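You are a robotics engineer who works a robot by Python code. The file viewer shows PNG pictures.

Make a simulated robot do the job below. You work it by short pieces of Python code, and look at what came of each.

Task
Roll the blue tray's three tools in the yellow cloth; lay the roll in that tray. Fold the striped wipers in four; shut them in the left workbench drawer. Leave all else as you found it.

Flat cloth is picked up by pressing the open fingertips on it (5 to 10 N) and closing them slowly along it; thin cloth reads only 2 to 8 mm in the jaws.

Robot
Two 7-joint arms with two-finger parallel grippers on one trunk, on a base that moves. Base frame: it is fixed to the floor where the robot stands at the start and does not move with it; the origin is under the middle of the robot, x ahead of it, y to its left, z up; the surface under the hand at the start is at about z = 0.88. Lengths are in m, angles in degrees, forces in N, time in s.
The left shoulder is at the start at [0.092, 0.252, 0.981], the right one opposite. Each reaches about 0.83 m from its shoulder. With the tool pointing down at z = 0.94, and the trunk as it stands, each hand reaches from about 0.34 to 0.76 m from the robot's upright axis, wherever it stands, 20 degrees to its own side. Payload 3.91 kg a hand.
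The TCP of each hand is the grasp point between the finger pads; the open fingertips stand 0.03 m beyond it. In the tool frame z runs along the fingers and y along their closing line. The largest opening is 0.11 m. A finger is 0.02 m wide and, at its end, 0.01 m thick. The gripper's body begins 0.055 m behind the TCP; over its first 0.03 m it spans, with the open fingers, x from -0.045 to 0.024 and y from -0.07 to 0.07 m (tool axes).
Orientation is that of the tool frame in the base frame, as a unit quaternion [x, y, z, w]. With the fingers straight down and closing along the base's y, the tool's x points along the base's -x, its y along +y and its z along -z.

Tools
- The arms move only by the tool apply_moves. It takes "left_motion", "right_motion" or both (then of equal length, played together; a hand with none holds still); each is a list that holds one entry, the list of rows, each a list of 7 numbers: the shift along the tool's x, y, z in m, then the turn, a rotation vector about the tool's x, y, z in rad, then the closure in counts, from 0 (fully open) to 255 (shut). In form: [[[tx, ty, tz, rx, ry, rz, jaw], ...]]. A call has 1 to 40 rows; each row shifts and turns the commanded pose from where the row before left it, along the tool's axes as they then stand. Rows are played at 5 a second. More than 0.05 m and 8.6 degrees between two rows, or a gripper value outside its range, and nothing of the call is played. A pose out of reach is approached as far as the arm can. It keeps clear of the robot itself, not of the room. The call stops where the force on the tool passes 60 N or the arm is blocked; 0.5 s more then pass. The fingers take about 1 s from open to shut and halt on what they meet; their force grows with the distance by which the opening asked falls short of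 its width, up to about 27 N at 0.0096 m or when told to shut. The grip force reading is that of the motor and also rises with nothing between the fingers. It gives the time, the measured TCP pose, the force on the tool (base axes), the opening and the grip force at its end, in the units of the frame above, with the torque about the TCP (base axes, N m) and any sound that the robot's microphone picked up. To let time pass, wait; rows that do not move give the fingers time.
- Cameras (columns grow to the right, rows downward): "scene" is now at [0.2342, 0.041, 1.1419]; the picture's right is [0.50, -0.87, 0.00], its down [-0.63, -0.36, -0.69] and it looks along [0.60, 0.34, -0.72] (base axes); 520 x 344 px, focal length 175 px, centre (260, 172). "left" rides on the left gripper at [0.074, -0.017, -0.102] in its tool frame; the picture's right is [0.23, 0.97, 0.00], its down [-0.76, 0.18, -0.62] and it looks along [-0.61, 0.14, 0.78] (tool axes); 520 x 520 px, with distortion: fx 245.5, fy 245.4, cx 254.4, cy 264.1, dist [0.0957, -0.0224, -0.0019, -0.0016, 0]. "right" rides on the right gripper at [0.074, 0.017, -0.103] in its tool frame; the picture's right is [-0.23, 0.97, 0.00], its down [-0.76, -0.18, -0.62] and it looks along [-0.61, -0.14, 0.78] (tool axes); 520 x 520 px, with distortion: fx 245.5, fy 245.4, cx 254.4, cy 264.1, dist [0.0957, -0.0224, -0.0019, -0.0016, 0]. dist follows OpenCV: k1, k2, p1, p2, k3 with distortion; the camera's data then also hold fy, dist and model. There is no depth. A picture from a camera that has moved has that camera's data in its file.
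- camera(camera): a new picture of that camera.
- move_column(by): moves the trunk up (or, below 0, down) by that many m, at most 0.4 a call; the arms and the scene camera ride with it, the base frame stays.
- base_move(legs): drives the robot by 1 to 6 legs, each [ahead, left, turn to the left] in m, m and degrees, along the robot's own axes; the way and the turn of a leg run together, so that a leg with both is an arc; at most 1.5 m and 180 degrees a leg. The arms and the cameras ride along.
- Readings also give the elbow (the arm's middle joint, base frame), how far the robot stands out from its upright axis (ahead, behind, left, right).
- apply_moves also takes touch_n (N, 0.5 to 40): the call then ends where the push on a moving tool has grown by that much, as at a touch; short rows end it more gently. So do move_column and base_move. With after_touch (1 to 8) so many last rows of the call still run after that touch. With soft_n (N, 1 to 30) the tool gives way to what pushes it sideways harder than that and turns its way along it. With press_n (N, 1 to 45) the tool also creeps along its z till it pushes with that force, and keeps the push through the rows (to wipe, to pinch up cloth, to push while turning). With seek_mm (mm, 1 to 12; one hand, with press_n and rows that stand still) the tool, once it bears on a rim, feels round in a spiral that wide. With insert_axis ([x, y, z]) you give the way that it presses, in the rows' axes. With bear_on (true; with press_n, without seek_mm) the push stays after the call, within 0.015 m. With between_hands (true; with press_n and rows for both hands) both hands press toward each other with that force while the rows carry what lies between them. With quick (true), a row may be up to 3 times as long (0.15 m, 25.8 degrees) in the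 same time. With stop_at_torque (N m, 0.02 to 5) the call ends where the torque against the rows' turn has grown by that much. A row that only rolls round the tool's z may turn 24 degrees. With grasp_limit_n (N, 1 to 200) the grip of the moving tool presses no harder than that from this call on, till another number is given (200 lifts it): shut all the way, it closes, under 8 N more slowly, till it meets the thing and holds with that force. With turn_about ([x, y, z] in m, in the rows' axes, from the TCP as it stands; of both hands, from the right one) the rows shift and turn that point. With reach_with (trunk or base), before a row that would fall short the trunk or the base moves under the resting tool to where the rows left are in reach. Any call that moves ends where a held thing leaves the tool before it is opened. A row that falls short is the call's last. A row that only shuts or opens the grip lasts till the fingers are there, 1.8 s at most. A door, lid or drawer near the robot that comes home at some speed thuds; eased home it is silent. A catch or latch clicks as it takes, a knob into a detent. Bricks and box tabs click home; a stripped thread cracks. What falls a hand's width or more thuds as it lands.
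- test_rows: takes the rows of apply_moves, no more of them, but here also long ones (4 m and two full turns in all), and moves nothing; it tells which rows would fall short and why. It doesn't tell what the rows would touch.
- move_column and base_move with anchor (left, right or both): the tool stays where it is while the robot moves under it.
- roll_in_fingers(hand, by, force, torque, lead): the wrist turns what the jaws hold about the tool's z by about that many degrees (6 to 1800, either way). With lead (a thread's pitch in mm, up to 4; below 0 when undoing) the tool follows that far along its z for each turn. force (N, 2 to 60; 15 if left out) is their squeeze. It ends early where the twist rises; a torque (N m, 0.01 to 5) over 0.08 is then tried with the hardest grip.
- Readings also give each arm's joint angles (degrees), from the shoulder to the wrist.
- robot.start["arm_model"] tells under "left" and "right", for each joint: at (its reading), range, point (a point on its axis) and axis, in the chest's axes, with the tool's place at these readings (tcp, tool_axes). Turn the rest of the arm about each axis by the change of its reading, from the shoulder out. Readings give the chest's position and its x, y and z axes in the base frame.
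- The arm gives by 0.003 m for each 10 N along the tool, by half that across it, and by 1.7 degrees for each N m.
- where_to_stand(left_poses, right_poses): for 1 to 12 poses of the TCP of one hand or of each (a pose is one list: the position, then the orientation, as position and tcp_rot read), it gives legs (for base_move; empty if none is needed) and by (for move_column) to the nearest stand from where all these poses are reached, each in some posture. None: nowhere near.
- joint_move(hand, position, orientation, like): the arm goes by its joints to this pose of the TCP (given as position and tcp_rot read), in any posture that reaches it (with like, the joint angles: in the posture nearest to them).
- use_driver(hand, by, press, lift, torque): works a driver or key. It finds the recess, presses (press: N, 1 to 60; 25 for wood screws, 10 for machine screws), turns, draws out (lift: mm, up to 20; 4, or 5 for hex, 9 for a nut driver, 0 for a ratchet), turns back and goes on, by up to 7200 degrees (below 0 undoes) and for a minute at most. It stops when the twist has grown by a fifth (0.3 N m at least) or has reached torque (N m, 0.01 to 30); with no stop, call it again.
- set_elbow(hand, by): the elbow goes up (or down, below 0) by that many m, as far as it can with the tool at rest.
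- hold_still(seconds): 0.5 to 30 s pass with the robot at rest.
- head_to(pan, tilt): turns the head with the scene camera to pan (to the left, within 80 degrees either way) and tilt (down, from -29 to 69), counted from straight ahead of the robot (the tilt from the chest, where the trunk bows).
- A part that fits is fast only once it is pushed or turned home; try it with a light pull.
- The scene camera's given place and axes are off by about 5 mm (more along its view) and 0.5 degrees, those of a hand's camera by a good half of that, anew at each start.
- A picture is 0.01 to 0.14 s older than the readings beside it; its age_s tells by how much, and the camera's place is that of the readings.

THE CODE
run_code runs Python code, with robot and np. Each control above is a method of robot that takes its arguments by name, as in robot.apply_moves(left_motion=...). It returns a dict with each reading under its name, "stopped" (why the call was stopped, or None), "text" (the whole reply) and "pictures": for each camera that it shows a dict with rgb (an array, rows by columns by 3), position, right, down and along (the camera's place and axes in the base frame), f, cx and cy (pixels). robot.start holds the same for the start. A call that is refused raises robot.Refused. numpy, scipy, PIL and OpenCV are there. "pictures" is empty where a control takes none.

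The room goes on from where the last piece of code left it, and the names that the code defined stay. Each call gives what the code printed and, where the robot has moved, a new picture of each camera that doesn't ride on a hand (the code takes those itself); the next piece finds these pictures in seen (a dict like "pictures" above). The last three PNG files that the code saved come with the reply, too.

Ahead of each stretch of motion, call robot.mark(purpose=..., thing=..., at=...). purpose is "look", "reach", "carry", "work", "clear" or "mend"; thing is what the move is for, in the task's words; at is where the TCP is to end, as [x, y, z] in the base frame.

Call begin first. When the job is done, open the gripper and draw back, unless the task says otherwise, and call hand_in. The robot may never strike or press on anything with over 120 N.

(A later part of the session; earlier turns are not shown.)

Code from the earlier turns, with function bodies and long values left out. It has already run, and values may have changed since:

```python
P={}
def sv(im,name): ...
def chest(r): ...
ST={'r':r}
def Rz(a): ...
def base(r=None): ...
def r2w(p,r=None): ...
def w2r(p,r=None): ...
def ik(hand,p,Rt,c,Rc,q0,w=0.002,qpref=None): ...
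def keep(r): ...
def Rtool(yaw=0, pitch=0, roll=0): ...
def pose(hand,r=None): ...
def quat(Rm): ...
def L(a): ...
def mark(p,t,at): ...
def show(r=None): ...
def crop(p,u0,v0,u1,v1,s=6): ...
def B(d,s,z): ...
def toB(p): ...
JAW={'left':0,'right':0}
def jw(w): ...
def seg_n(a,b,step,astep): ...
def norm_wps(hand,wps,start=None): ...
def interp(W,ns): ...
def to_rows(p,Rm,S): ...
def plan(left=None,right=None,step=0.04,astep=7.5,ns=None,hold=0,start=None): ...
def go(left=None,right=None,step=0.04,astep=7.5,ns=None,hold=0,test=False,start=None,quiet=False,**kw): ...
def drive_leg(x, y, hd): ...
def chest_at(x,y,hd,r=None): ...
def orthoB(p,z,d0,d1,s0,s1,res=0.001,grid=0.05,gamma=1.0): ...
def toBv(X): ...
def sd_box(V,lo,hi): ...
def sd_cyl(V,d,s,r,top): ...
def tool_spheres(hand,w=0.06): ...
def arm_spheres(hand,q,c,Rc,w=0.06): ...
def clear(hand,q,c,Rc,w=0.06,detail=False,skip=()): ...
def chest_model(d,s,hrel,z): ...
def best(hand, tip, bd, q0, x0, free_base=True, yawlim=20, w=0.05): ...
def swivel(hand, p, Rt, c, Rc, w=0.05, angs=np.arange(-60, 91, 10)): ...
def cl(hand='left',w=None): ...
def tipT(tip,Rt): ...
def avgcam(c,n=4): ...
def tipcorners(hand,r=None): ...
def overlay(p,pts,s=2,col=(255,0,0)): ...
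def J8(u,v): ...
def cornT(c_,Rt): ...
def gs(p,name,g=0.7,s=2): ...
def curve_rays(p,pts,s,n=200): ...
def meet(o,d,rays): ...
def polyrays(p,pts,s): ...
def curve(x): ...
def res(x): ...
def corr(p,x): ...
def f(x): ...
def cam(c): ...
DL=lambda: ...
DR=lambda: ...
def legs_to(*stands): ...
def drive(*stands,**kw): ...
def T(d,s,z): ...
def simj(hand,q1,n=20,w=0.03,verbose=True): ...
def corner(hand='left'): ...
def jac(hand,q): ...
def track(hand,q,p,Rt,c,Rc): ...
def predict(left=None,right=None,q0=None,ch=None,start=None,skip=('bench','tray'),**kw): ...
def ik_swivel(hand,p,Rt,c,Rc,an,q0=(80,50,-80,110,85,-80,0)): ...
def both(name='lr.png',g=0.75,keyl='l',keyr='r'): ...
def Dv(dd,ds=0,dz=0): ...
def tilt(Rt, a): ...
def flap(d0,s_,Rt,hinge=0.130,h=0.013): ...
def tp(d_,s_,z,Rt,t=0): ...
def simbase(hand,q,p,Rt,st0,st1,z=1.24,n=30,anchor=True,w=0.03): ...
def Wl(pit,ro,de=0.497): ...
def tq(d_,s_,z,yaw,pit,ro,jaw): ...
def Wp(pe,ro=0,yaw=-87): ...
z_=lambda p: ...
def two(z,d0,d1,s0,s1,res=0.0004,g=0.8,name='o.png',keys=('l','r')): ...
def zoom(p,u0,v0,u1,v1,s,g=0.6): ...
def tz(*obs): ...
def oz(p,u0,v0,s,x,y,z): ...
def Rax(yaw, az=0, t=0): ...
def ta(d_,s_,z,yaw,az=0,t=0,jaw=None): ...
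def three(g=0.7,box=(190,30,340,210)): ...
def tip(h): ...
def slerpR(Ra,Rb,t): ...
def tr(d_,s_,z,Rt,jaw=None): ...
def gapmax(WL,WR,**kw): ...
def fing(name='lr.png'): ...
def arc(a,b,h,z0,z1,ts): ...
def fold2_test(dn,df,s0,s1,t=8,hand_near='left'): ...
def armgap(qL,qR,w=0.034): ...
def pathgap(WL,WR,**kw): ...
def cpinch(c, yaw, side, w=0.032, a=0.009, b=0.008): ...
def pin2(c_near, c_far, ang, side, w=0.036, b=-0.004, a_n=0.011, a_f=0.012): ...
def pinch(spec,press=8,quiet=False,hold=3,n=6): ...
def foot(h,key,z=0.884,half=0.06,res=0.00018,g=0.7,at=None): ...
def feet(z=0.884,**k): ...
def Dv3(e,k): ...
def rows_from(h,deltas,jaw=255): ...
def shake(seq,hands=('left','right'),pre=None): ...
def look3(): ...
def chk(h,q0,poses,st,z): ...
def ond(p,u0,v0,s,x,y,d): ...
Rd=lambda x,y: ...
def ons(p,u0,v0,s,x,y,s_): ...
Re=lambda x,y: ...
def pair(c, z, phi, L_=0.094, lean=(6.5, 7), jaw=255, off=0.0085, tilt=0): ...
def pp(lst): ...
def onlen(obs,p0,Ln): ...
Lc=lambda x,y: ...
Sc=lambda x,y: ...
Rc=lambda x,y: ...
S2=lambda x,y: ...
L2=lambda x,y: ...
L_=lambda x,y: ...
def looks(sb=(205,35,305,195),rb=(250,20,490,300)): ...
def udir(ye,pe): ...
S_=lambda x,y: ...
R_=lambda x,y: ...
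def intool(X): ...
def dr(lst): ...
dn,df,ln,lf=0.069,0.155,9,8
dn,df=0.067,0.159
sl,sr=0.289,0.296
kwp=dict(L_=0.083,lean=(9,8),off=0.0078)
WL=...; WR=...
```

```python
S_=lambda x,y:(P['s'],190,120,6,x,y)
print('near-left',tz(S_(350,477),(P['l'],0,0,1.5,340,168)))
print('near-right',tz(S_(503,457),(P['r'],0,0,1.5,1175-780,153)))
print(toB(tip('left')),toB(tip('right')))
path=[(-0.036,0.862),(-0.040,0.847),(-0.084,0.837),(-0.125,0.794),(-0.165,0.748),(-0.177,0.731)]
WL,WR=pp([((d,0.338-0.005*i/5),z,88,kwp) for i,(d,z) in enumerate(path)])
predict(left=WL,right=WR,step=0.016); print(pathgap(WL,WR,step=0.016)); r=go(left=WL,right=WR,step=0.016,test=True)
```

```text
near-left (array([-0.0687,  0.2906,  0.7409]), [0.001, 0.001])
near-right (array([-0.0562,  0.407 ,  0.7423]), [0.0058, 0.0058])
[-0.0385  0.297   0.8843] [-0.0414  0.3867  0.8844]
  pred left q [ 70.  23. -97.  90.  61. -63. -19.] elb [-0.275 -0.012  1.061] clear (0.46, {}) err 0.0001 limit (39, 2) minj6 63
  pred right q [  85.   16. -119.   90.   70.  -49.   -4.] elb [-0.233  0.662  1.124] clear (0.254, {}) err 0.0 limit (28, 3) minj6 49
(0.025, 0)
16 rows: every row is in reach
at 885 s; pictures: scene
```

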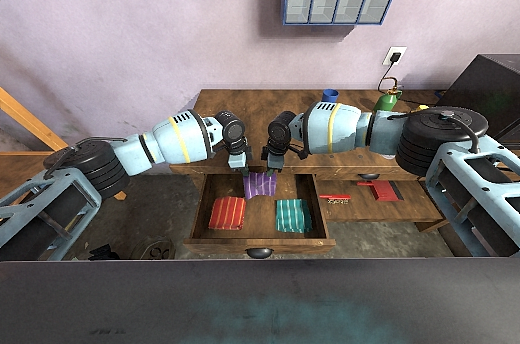

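```python
path=[(-0.035,0.863),(-0.047,0.853),(-0.088,0.843),(-0.108,0.825),(-0.134,0.790),(-0.165,0.748),(-0.176,0.731)]
WL,WR=pp([((d,0.338-0.005*i/6),z,88,kwp) for i,(d,z) in enumerate(path)])
mark('carry','purple wiper',WL[-1][0])
go(left=WL,right=WR,step=0.016,hold=1)
both(); P['s']=avgcam('scene',3); sv(zoom(P['s'],190,120,340,260,6,0.7),'s.png')
```

```text
t 888.6 stop: None | base [-0.2281, 0.4626, -7.5] chest [-0.2272, 0.4619, 1.2424] head [-0.1, 52.0]
  left [0.1614, 0.467, 0.761] [0.761, 0.644, -0.059, 0.051] F [-0.2, -0.5, 0.1] w 0.002 g 26.9 q [69.7, 23.0, -97.2, 90.1, 60.8, -63.1, -18.8] elb [0.0999, 0.776, 1.061]
  right [0.1457, 0.3691, 0.7612] [-0.645, 0.761, 0.046, 0.054] F [-0.2, 0.4, 1.6] w 0.0026 g 26.8 q [84.7, 16.2, -118.7, 89.5, 70.5, -49.6, -4.8] elb [0.0541, 0.1031, 1.1219]
  >> left joints allow a turn about the tool's z of: [160.0, -240.0]
  >> right joints allow a turn about the tool's z of: [230.0, -170.0]
at 889 s; pictures: scene, lr.png, s.png
```

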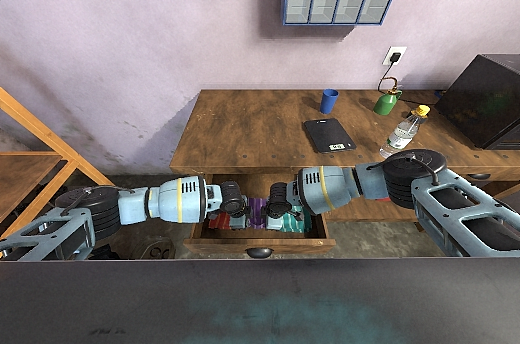

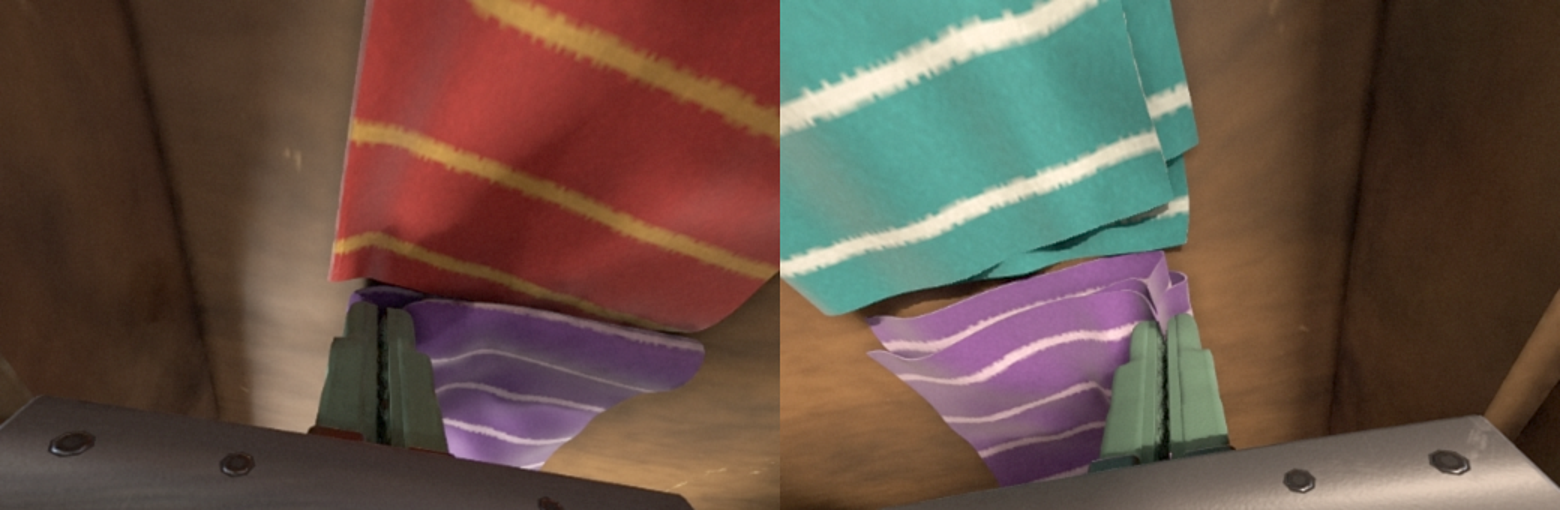

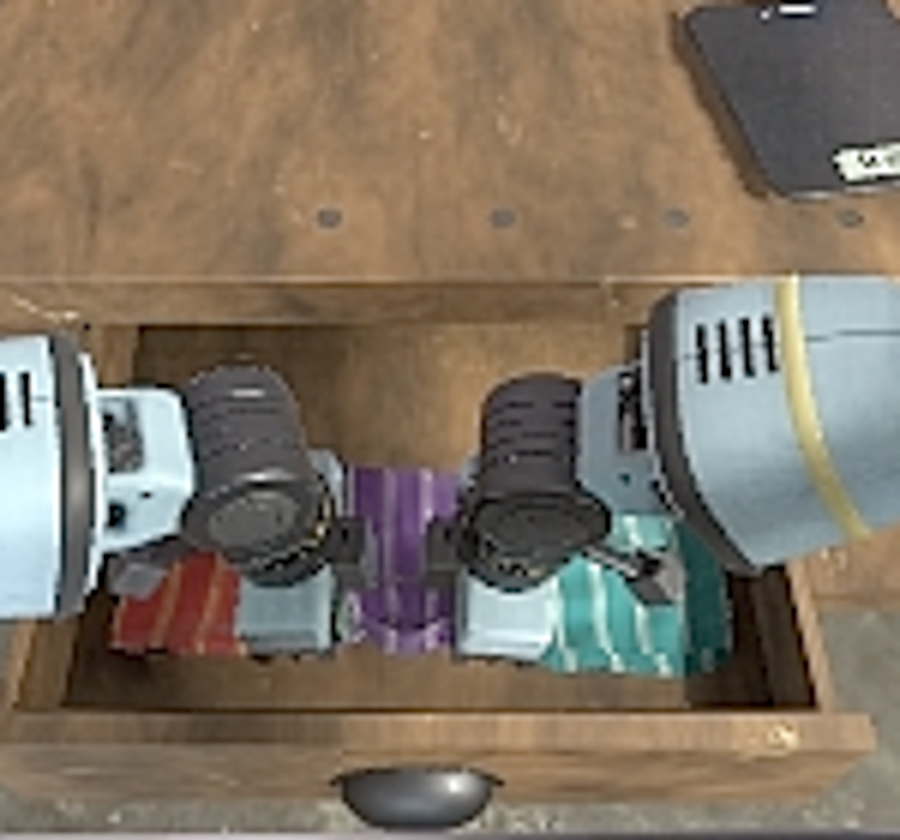

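```python
k2=dict(kwp,jaw=jw(0.02)); k3=dict(kwp,jaw=jw(0.03),L_=0.10)
WL,WR=pp([((-0.181,0.333),0.733,88,k2),((-0.184,0.333),0.755,88,k2),((-0.165,0.335),0.83,90,k3)])
mark('clear','purple wiper',WL[-1][0])
go(left=WL,right=WR,ns=[3,2,3],hold=1)
both(); two(0.724,-0.24,0.0,0.10,0.58,res=0.0006,g=0.6)
```

```text
t 890.7 stop: None | base [-0.2281, 0.4626, -7.5] chest [-0.2267, 0.4618, 1.242] head [-0.1, 52.0]
  left [0.1723, 0.4731, 0.8597] [0.749, 0.658, -0.06, 0.052] F [-0.7, -0.1, -0.7] w 0.0299 g 0.1 q [78.9, 27.8, -93.5, 102.2, 67.8, -71.7, -13.3] elb [0.1211, 0.8001, 1.11]
  right [0.157, 0.3564, 0.8596] [-0.656, 0.751, 0.045, 0.053] F [0.0, 0.2, -0.3] w 0.0306 g 0.0 q [96.1, 21.8, -115.2, 101.2, 78.2, -56.4, -6.5] elb [0.0592, 0.0709, 1.1871]
  >> left joints allow a turn about the tool's z of: [160.0, -230.0]
  >> right joints allow a turn about the tool's z of: [230.0, -160.0]
at 891 s; pictures: scene, lr.png, o.png
```

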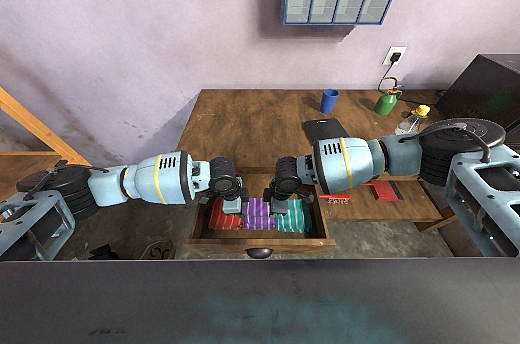

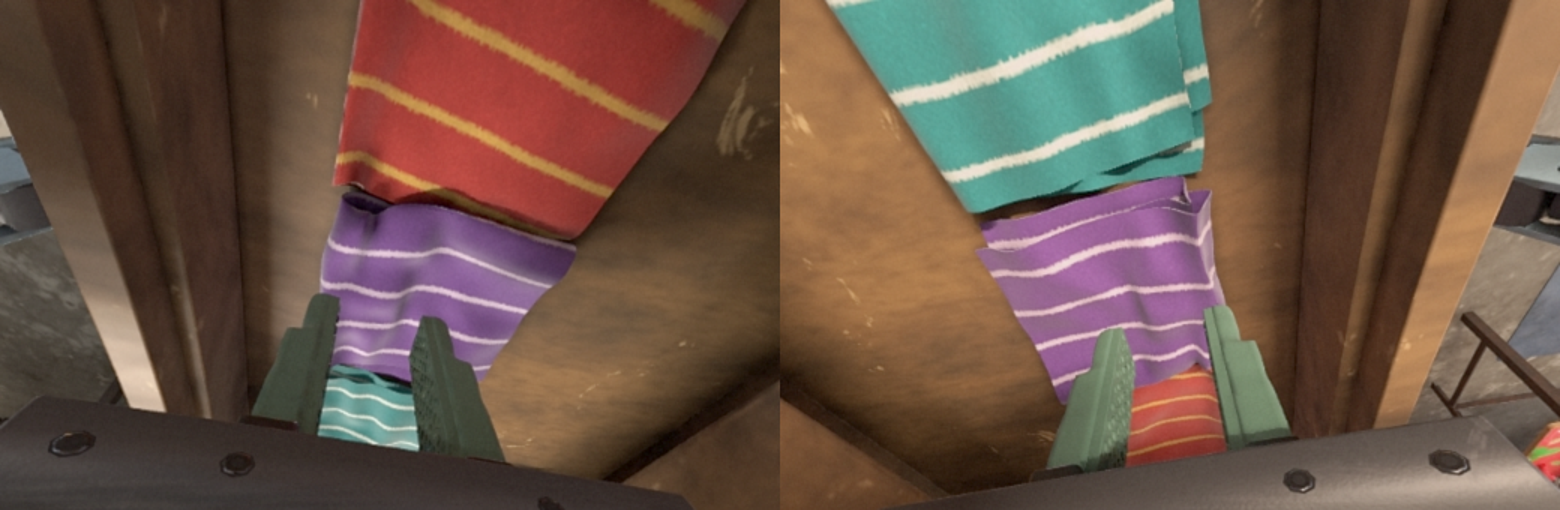

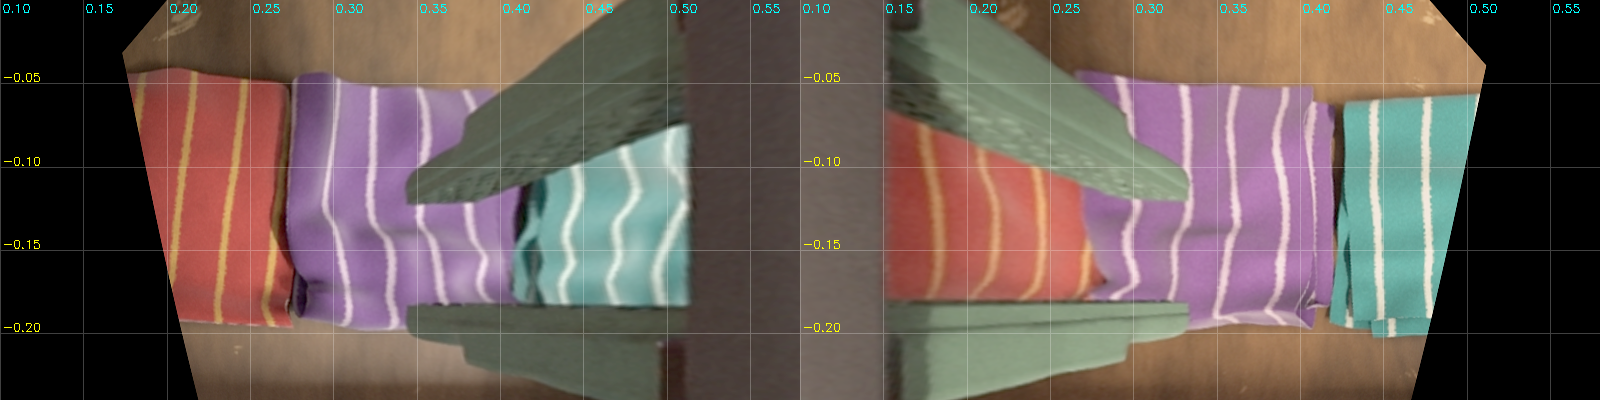

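```python
P['l']=avgcam('left',4); P['r']=avgcam('right',4); P['s']=avgcam('scene',5)
sv(zoom(P['r'],115,100,305,280,7,0.7),'r.png'); sv(zoom(P['l'],200,105,400,285,7,0.5),'l.png'); sv(zoom(P['s'],200,185,320,240,10,0.7),'s.png')
```

```text
at 891 s; pictures: r.png, l.png, s.png
```

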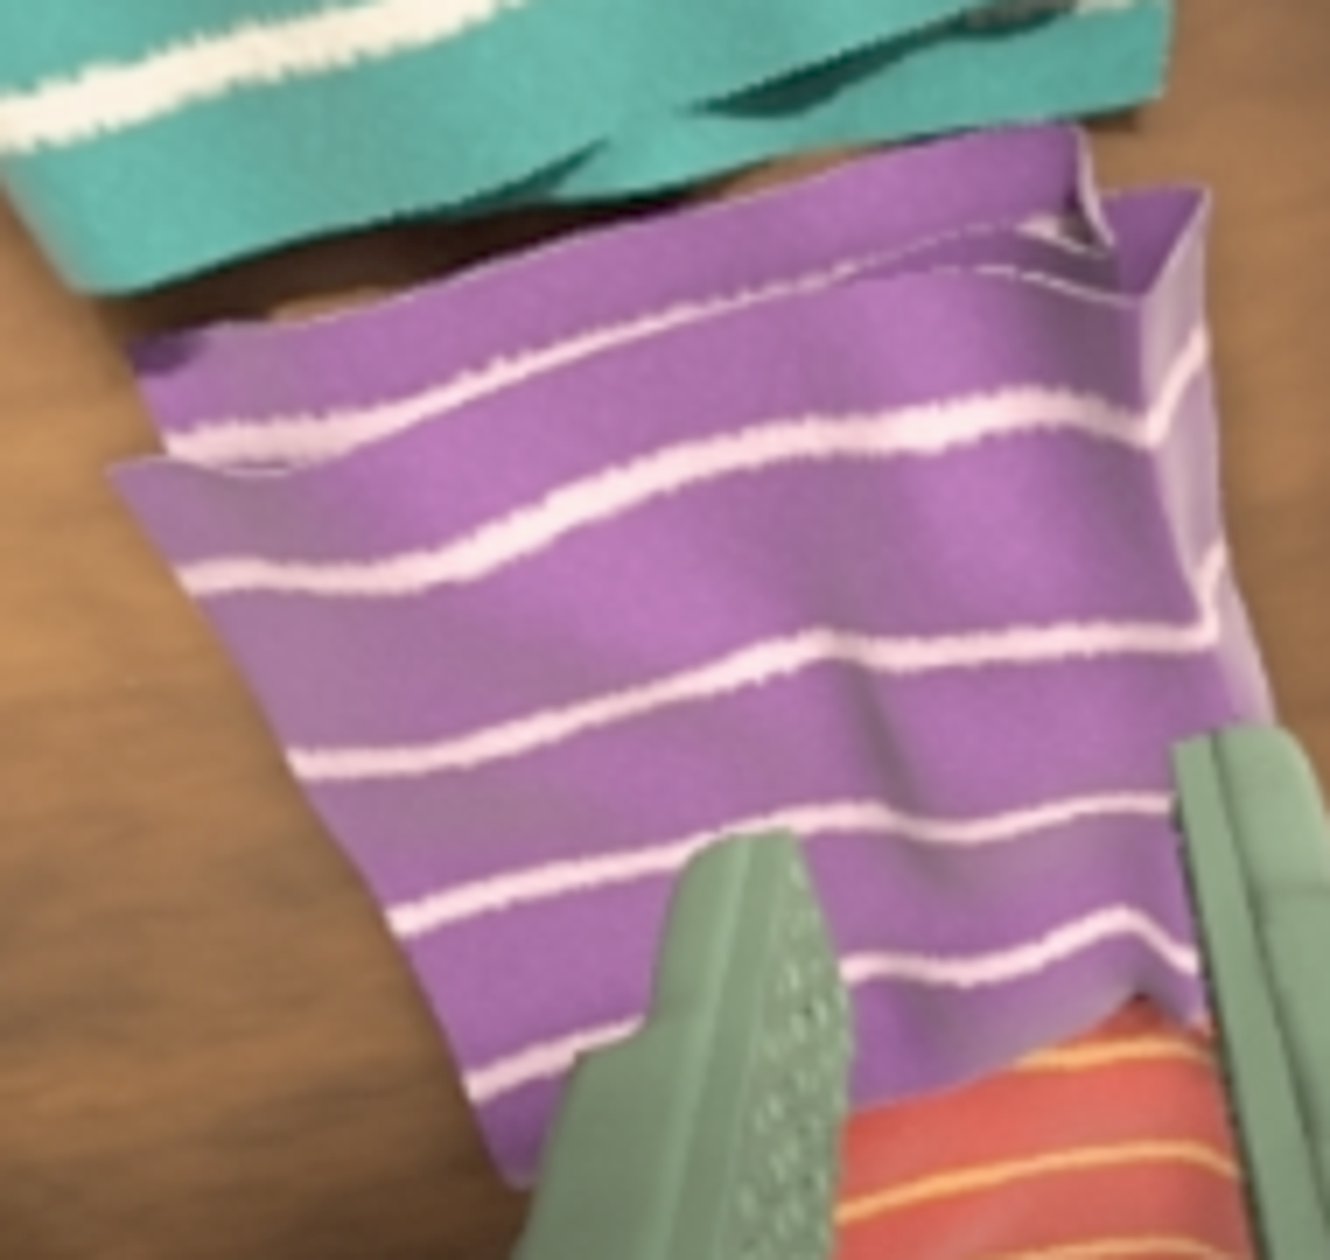

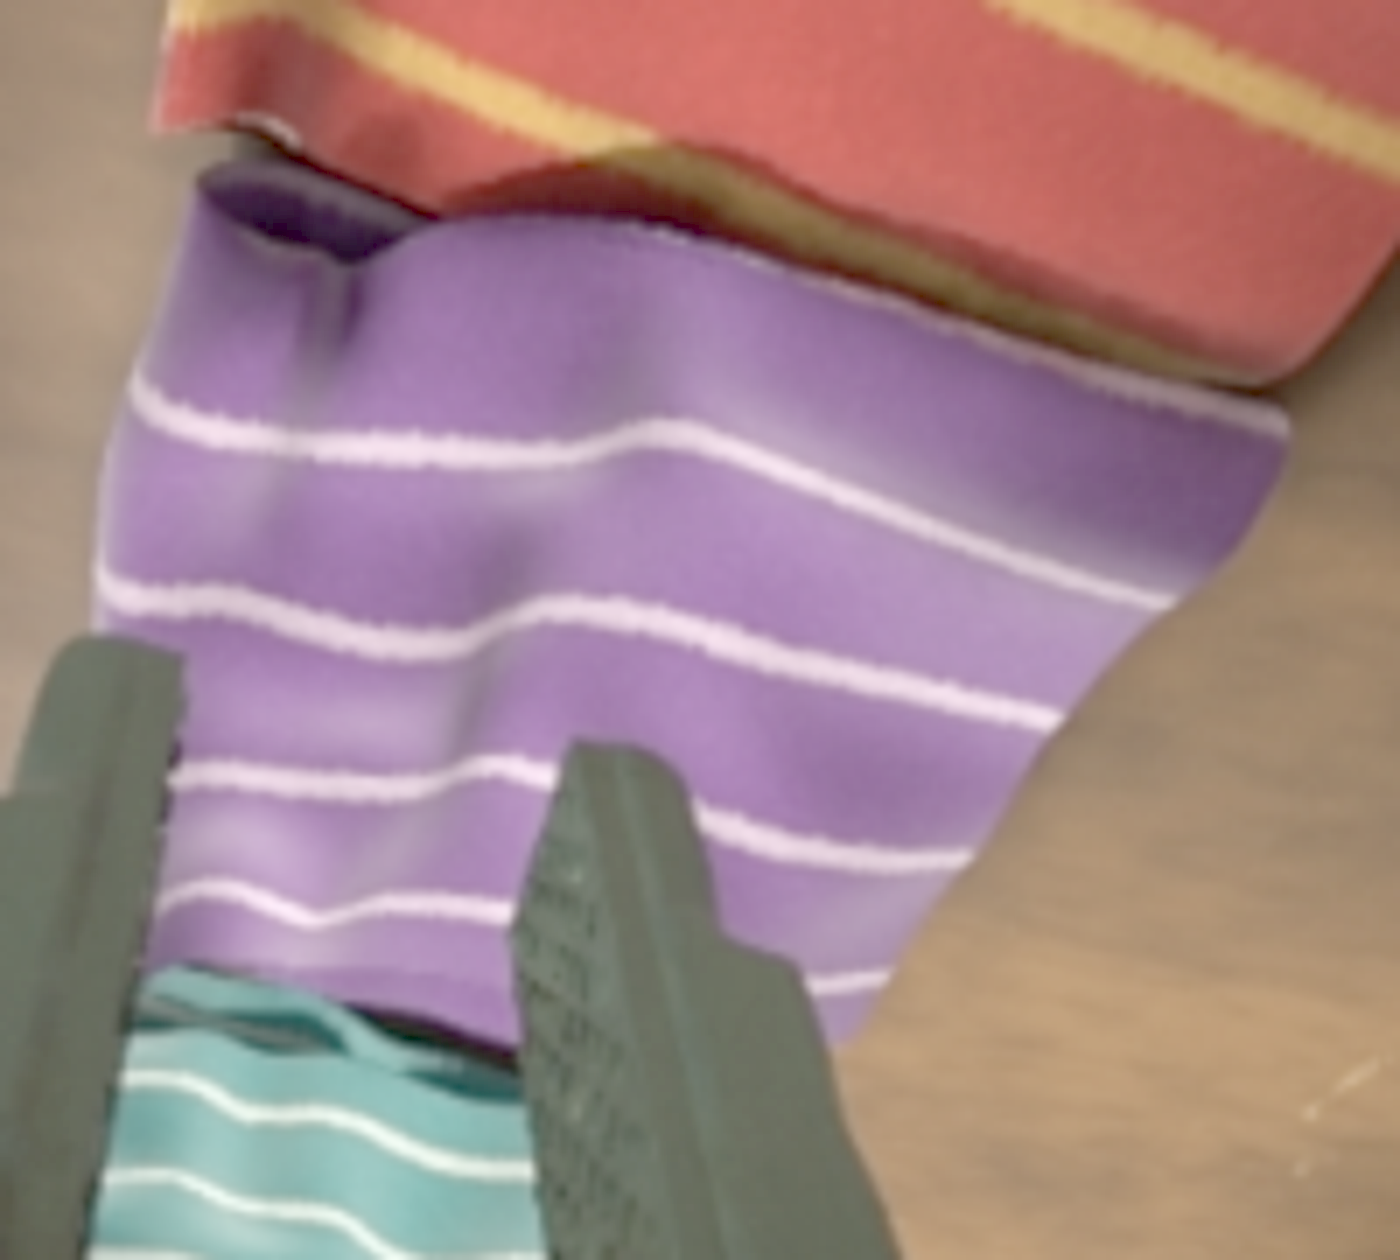

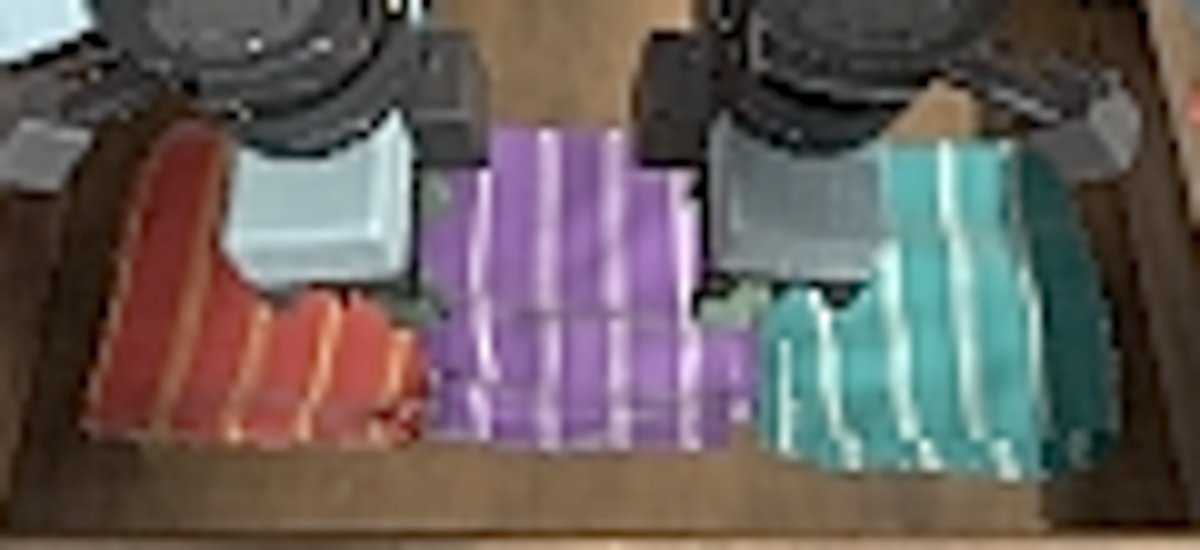

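```python
from scipy.ndimage import gaussian_filter, gaussian_filter1d
res=0.00025
def og(p,z,d0,d1,s0,s1): return orthoB(p,z,d0,d1,s0,s1,res=res,grid=None).astype(float)
# floor calibration by grain, beyond the wipers
for (d0,d1) in ((-0.04,-0.01),(-0.235,-0.205)):
    a=og(P['l'],0.717,d0,d1,0.27,0.40).mean(2); b=og(P['r'],0.717,d0,d1,0.25,0.42).mean(2)
    a=gaussian_filter(a,3)-gaussian_filter(a,25); b=gaussian_filter(b,3)-gaussian_filter(b,25)
    n=a.shape[1]; sc=[np.sum(a*b[:,k:k+n])/np.sqrt(np.sum(a*a)*np.sum(b[:,k:k+n]**2)) for k in range(0,b.shape[1]-n)]
    k=int(np.argmax(sc)); print('floor',d0,'shift',round(k*res-0.02,4),round(max(sc),2))
A=og(P['l'],0.724,-0.2,-0.04,0.27,0.43); Bm=og(P['r'],0.724,-0.2,-0.04,0.27,0.43)
def peaks(im,row):
    v=gaussian_filter1d(im[row-6:row+6,:,1].mean(0),4); from scipy.signal import find_peaks
    pk,_=find_peaks(v,prominence=25); return (0.27+pk*res).round(4)
for d in np.arange(-0.058,-0.195,-0.012):
    row=int((-0.04-d)/res); print(round(d,3),peaks(A,row),peaks(Bm,row))
print(toB(P['l']['position']),toB(P['r']['position']))
```

```text
floor -0.04 shift 0.0067 0.87
floor -0.235 shift 0.0198 0.37
-0.058 [0.3028 0.3238 0.353  0.3805] [0.2945 0.3308 0.36   0.3908]
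-0.07 [0.2762 0.3015 0.3238 0.3552] [0.2978 0.332  0.358  0.3875 0.4072]
-0.082 [0.3    0.3238 0.356 ] [0.3325 0.358  0.3855 0.405 ]
-0.094 [0.2982 0.3235 0.3542] [0.332  0.359  0.3863 0.4058]
-0.106 [0.2965 0.3225] [0.3335 0.3598 0.3888 0.4072]
-0.118 [0.295  0.3215 0.397 ] [0.3338 0.3605 0.3905 0.4082]
-0.13 [0.297  0.3228 0.3515 0.3813] [0.3005 0.3323 0.3615 0.3912 0.4088]
-0.142 [0.3022 0.331  0.358  0.3835 0.416 ] [0.296  0.326  0.3585 0.3908 0.4252]
-0.154 [0.3045 0.3345 0.3492 0.3612 0.3905 0.41  ] [0.2972 0.3243 0.356  0.3885 0.424 ]
-0.166 [0.307  0.3345 0.3632 0.388  0.412 ] [0.3008 0.325  0.3542 0.3878 0.4238]
-0.178 [0.3085 0.3335 0.365  0.3902 0.412 ] [0.289  0.3223 0.352  0.385  0.4075 0.4222]
-0.19 [0.276  0.3088 0.3365] [0.35   0.3855 0.4112]
[-0.179   0.1936  0.9503] [-0.1809  0.4867  0.9525]
at 891 s; pictures: none, as the robot has not moved
```

```python
WL=[ta(-0.14,0.22,0.82,-90,0,4,jw(0.045)),ta(-0.118,0.158,0.775,-92,0,0,jw(0.055))]
WR=[ta(-0.14,0.385,0.81,90,180,30,jw(0.03)),ta(-0.115,0.365,0.765,90,180,52,jw(0.03))]
q=predict(left=WL,right=WR); print(pathgap(WL,WR)); r=go(left=WL,right=WR,test=True)
c,Rc=chest(ST['r'])
for h in q:
    A,ra=arm_spheres(h,q[h],c,Rc,0.05); Ab=np.array([toB(a) for a in A]); 
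    low=Ab[:,2]-ra<0.90
    print(h); print(np.c_[Ab,ra][low].round(3))
```

```text
pred left q [ 78.  35. -97.  91.  68. -69. -31.] elb [-0.279 -0.078  1.113] clear (0.559, {}) err 0.0 limit (42, 6) minj6 69
  pred right q [ 64.  30. -88.  75. 119. -35. -80.] elb [-0.305  0.734  1.045] clear (0.236, {}) err 0.0 limit (33, 3) minj6 31
(0.072, 0)
6 rows: every row is in reach
left
[[-0.179  0.191  0.87   0.012]
 [-0.179  0.191  0.9    0.012]
 [-0.119  0.193  0.87   0.012]
 [-0.119  0.193  0.9    0.012]
 [-0.059  0.195  0.87   0.012]
 [-0.059  0.195  0.9    0.012]
 [-0.177  0.142  0.87   0.012]
 [-0.177  0.142  0.9    0.012]
 [-0.118  0.144  0.87   0.012]
 [-0.118  0.144  0.9    0.012]
 [-0.058  0.146  0.87   0.012]
 [-0.058  0.146  0.9    0.012]
 [-0.118  0.158  0.935  0.046]
 [-0.134  0.073  0.92   0.03 ]
 [-0.151  0.157  0.845  0.012]
 [-0.151  0.157  0.82   0.012]
 [-0.085  0.159  0.845  0.012]
 [-0.085  0.159  0.82   0.012]]
right
[[-0.055  0.418  0.851  0.012]
 [-0.055  0.442  0.87   0.012]
 [-0.115  0.418  0.851  0.012]
 [-0.115  0.442  0.87   0.012]
 [-0.175  0.418  0.851  0.012]
 [-0.175  0.442  0.87   0.012]
 [-0.055  0.448  0.812  0.012]
 [-0.055  0.472  0.831  0.012]
 [-0.115  0.448  0.812  0.012]
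 [-0.115  0.472  0.831  0.012]
 [-0.175  0.448  0.812  0.012]
 [-0.175  0.472  0.831  0.012]
 [-0.115  0.491  0.864  0.046]
 [-0.115  0.538  0.9    0.054]
 [-0.134  0.531  0.788  0.03 ]
 [-0.082  0.42   0.808  0.012]
 [-0.082  0.4    0.793  0.012]
 [-0.148  0.42   0.808  0.012]
 [-0.148  0.4    0.793  0.012]
 [-0.163  0.598  0.937  0.066]
 [-0.177  0.616  0.947  0.064]]
at 891 s; pictures: scene
```

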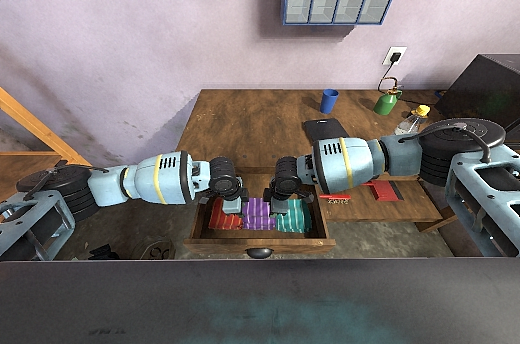

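```python
mark('look','purple wiper: its lower half',WR[-1][0])
go(left=WL,right=WR,astep=6,hold=1)
P['l']=avgcam('left',3); P['r']=avgcam('right',4)
sv(zoom(P['r'],60,0,460,280,4,0.6),'r.png'); sv(zoom(P['l'],100,60,440,320,4,0.5),'l.png')
```

```text
t 893.0 stop: None | base [-0.2281, 0.4625, -7.5] chest [-0.227, 0.4618, 1.2421] head [-0.1, 52.0]
  left [0.2347, 0.5876, 0.804] [0.761, 0.648, -0.004, 0.001] F [-0.7, -0.4, -0.5] w 0.0551 g 0.0 q [77.1, 35.5, -95.9, 90.9, 67.8, -70.0, -31.3] elb [0.103, 0.843, 1.1091]
  right [0.2077, 0.3595, 0.7829] [-0.594, 0.675, 0.288, 0.329] F [0.2, 0.5, -0.2] w 0.0306 g 0.1 q [62.4, 29.5, -86.5, 74.5, 117.0, -35.9, -79.4] elb [-0.028, 0.0419, 1.0411]
  >> left joints allow a turn about the tool's z of: [140.0, -260.0]
  >> right joints allow a turn about the tool's z of: [280.0, -90.0]
at 893 s; pictures: scene, r.png, l.png
```

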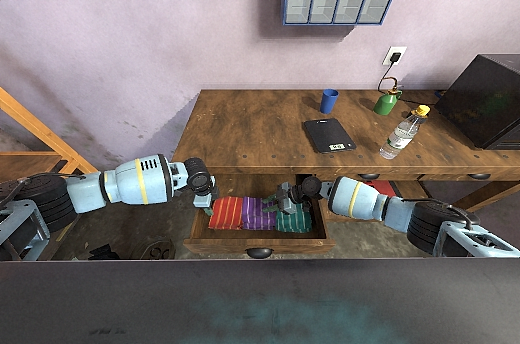

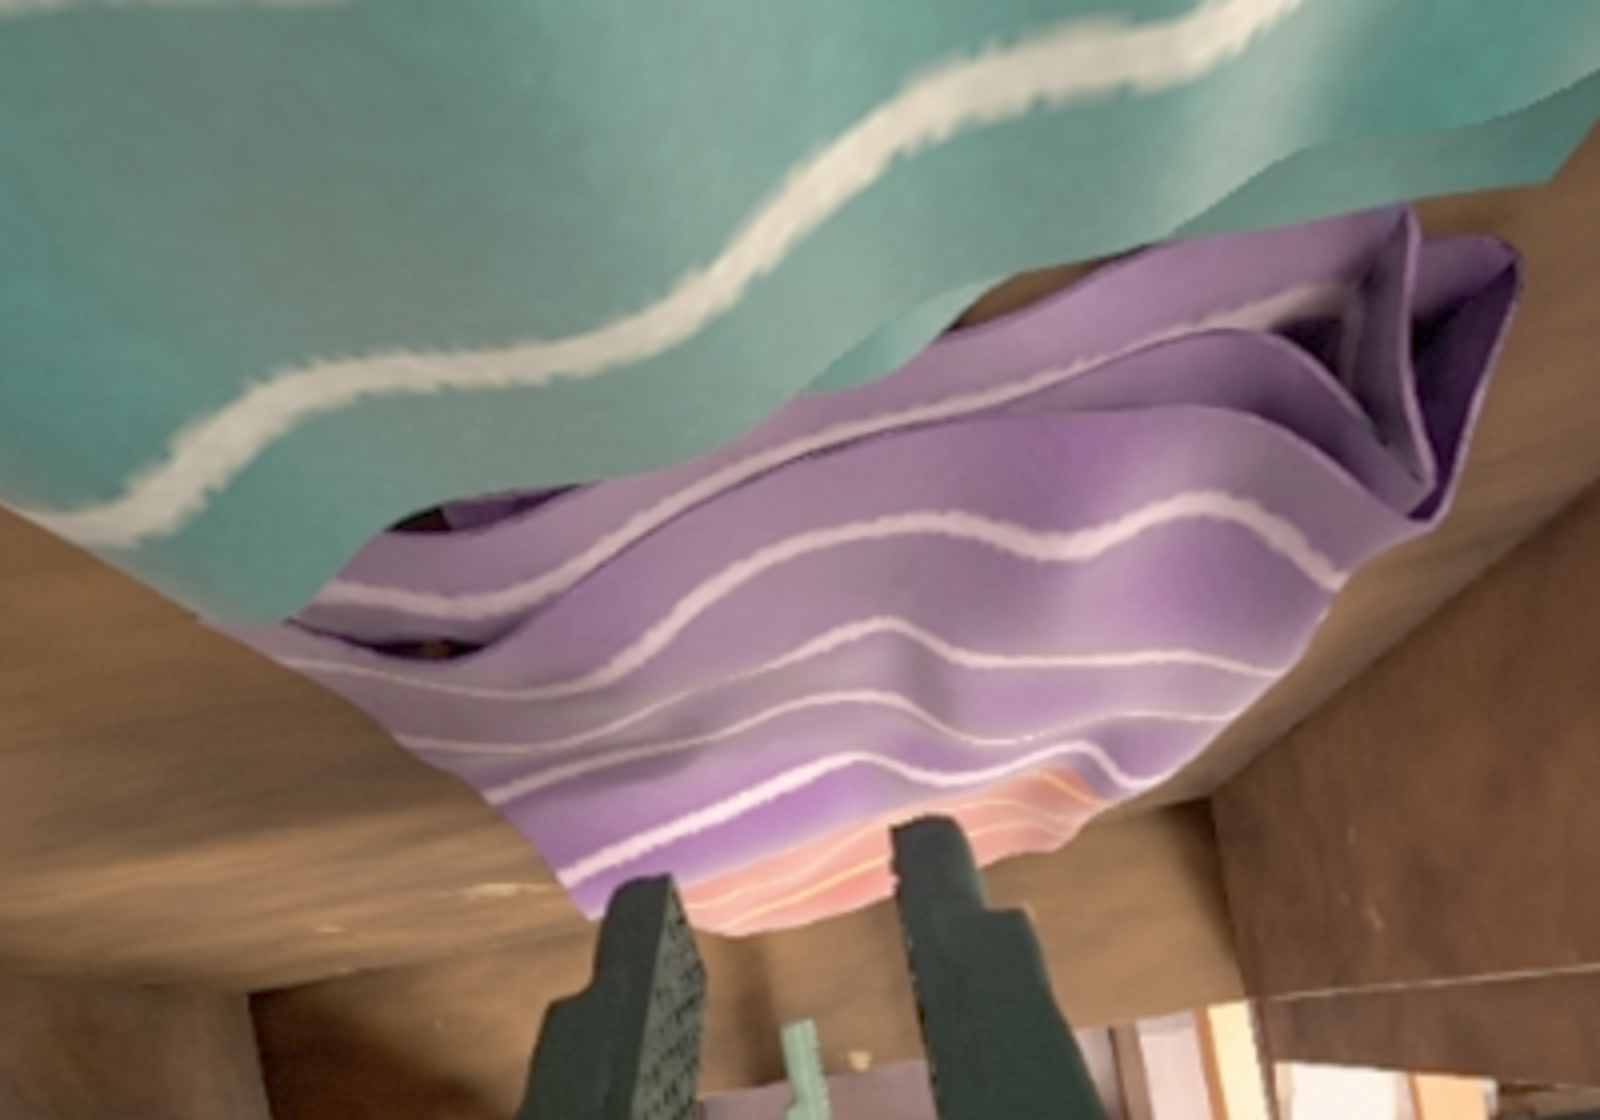

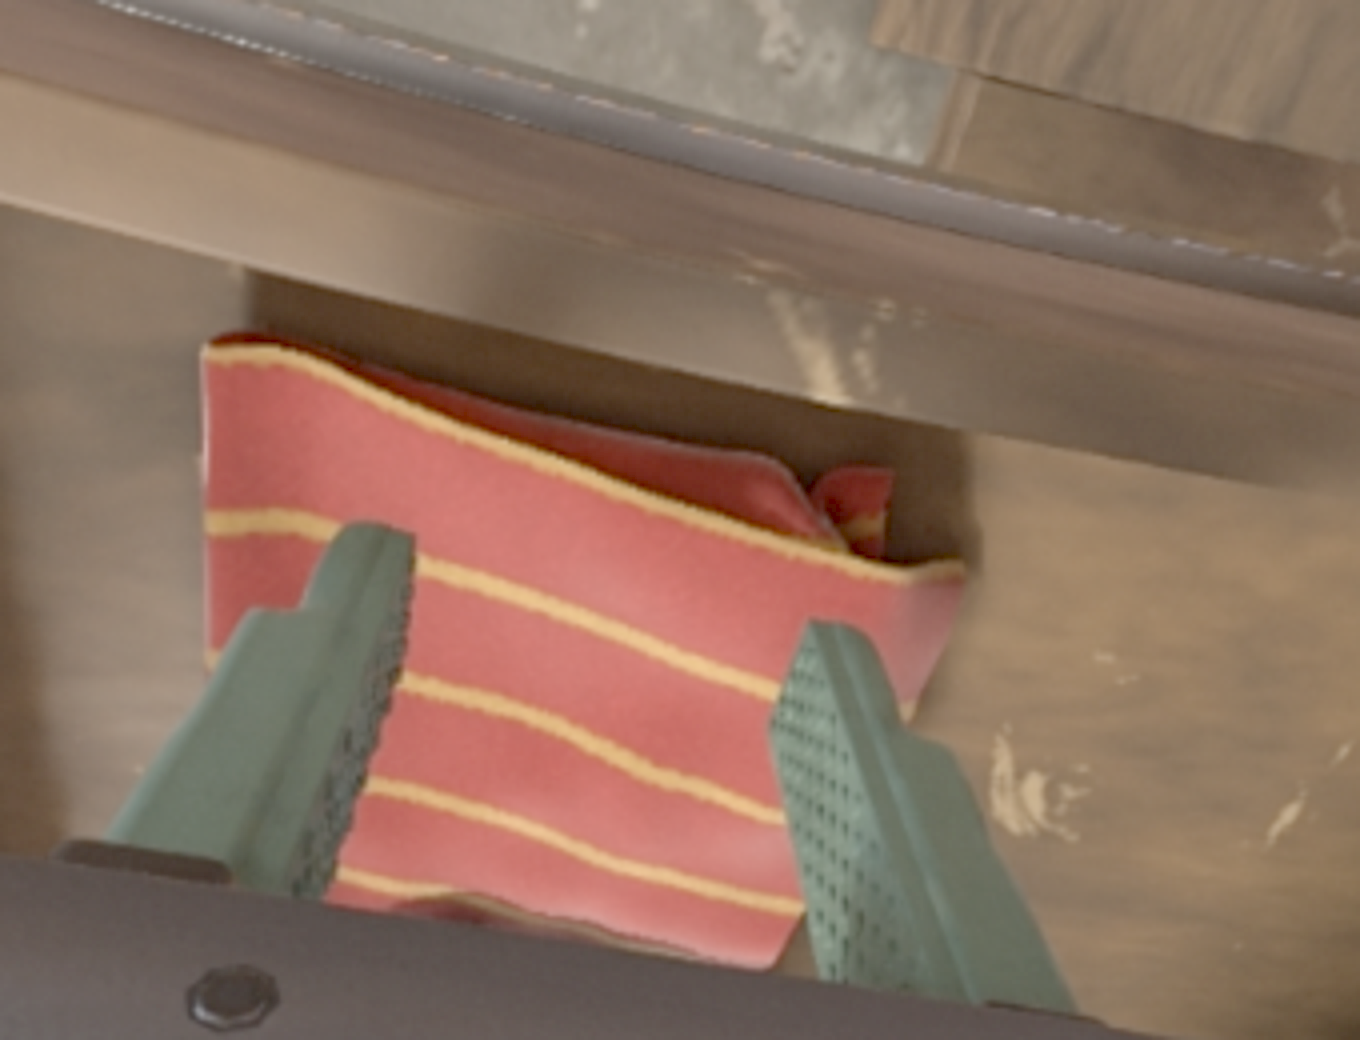

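```python
jp=jw(0.058)
WL=[ta(-0.118,0.157,0.77,-92,0,0,jp),ta(-0.118,0.155,0.755,-92,0,0,jp),ta(-0.118,0.155,0.727,-92,0,0,jp)]
WR=[ta(-0.15,0.365,0.785,130,180,22,jw(0.045)),ta(-0.18,0.352,0.758,180,0,0,jp),ta(-0.18,0.352,0.727,180,0,0,jp)]
q=predict(left=WL,right=WR); print(pathgap(WL,WR)); r=go(left=WL,right=WR,test=True)
rows,S=plan(WL,WR); c,Rc=chest(ST['r']); qq=np.array(ST['r']['right_joint angles'],float)
for p_,R_t,j in S['right']:
    qq,_=track('right',qq,p_,R_t,c,Rc); A,ra=arm_spheres('right',qq,c,Rc,0.05); Ab=np.array([toB(a) for a in A])
    low=Ab[:,2]-ra<0.83; mid=Ab[:,2]-ra<0.885
    print('dmin',(Ab[low,0]-ra[low]).min().round(3),'smax',(Ab[low,1]+ra[low]).max().round(3),'dmax',(Ab[mid,0]+ra[mid]).max().round(3),end=' | ')
```

```text
pred left q [ 73.  33. -97.  84.  66. -65. -34.] elb [-0.284 -0.064  1.087] clear (0.607, {}) err 0.0 limit (45, 6) minj6 65
  pred right q [  87.    5. -122.   82.   76.  -55.  -94.] elb [-0.225  0.598  1.128] clear (0.248, {}) err 0.0 limit (25, 3) minj6 36
(0.081, 14)
16 rows: every row is in reach
dmin -0.189 smax 0.559 dmax -0.045 | dmin -0.191 smax 0.556 dmax -0.048 | dmin -0.192 smax 0.552 dmax -0.052 | dmin -0.194 smax 0.546 dmax -0.058 | dmin -0.195 smax 0.461 dmax -0.065 | dmin -0.184 smax 0.425 dmax -0.074 | dmin -0.187 smax 0.423 dmax -0.081 | dmin -0.188 smax 0.421 dmax -0.074 | dmin -0.189 smax 0.419 dmax -0.069 | dmin -0.19 smax 0.416 dmax -0.065 | dmin -0.19 smax 0.413 dmax -0.062 | dmin -0.191 smax 0.41 dmax -0.061 | dmin -0.191 smax 0.406 dmax -0.061 | dmin -0.192 smax 0.402 dmax -0.063 | dmin -0.192 smax 0.397 dmax -0.066 | dmin -0.227 smax 0.424 dmax -0.066 |
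at 893 s; pictures: scene
```

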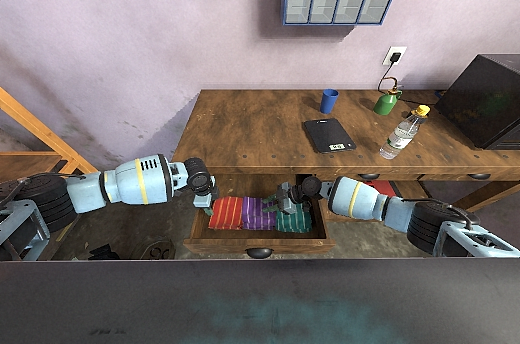

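```python
mark('work','striped wipers: flatten the creases',WR[-1][0])
go(left=WL,right=WR,ns=[0,0,3],quiet=False)
r=go(left=[WL[-1]],right=[WR[-1]],ns=[5],press_n=5)
print(toB(tip('left')),toB(tip('right')))
WL=[ta(-0.118,0.155,0.745,-92,0,0,jp),ta(-0.117,0.165,0.775,-92,0,0,jp)]
WR=[ta(-0.18,0.352,0.745,180,0,0,jp),ta(-0.175,0.36,0.80,175,0,0,jp)]
mark('clear','striped wipers',WR[-1][0])
go(left=WL,right=WR,hold=1)
both(g=0.6); P['s']=avgcam('scene',4); sv(zoom(P['s'],200,185,320,240,10,0.7),'s.png')
```

```text
t 897.1 stop: None | base [-0.228, 0.4625, -7.5] chest [-0.2264, 0.4618, 1.2415] head [-0.1, 52.0]
  left [0.2355, 0.5901, 0.7571] [0.765, 0.644, 0.002, 0.0] F [-0.7, -0.2, -0.3] w 0.0551 g 0.1 q [73.8, 32.7, -98.1, 84.2, 65.4, -65.0, -33.3] elb [0.1, 0.8291, 1.0878]
  right [0.1474, 0.4025, 0.757] [0.998, -0.064, -0.001, -0.001] F [-0.3, 0.1, 0.1] w 0.0576 g 0.1 q [86.8, 5.1, -122.5, 82.5, 75.6, -55.3, -93.5] elb [0.072, 0.1639, 1.128]
  >> left joints allow a turn about the tool's z of: [140.0, -260.0]
  >> right joints allow a turn about the tool's z of: [310.0, -80.0]
t 898.3 stop: None | base [-0.2281, 0.4626, -7.5] chest [-0.2273, 0.462, 1.2417] head [-0.1, 52.0]
  left [0.2354, 0.5901, 0.7505] [0.762, 0.647, 0.002, 0.0] F [-0.5, 1.0, 6.2] w 0.0551 g 0.2 q [73.0, 32.1, -98.0, 82.9, 65.3, -64.4, -33.3] elb [0.0991, 0.826, 1.0852]
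  right [0.1479, 0.4032, 0.7535] [0.998, -0.065, 0.0, 0.0] F [-0.4, -0.6, 5.6] w 0.0578 g 0.2 q [86.2, 4.7, -122.5, 81.4, 75.6, -55.1, -93.9] elb [0.071, 0.1658, 1.1249]
  >> left joints allow a turn about the tool's z of: [140.0, -260.0]
  >> right joints allow a turn about the tool's z of: [310.0, -80.0]
  !! left off by [ 0.0005 -0.0005 -0.0065]
[-0.1174  0.1554  0.7205] [-0.18    0.3521  0.7235]
t 900.2 stop: None | base [-0.2281, 0.4626, -7.5] chest [-0.2269, 0.4621, 1.2421] head [-0.1, 52.0]
  left [0.2341, 0.5805, 0.8029] [0.764, 0.645, 0.0, -0.001] F [-0.6, -0.3, -0.5] w 0.0581 g 0.0 q [77.0, 34.2, -96.0, 90.4, 67.3, -70.5, -30.7] elb [0.1059, 0.8358, 1.107]
  right [0.1522, 0.3948, 0.8275] [0.994, -0.11, 0.002, 0.0] F [-0.2, 0.2, -0.5] w 0.0576 g 0.1 q [94.4, 9.3, -119.0, 92.4, 78.7, -60.5, -86.6] elb [0.0801, 0.1389, 1.174]
  >> left joints allow a turn about the tool's z of: [140.0, -260.0]
  >> right joints allow a turn about the tool's z of: [310.0, -80.0]
at 900 s; pictures: scene, lr.png, s.png
```

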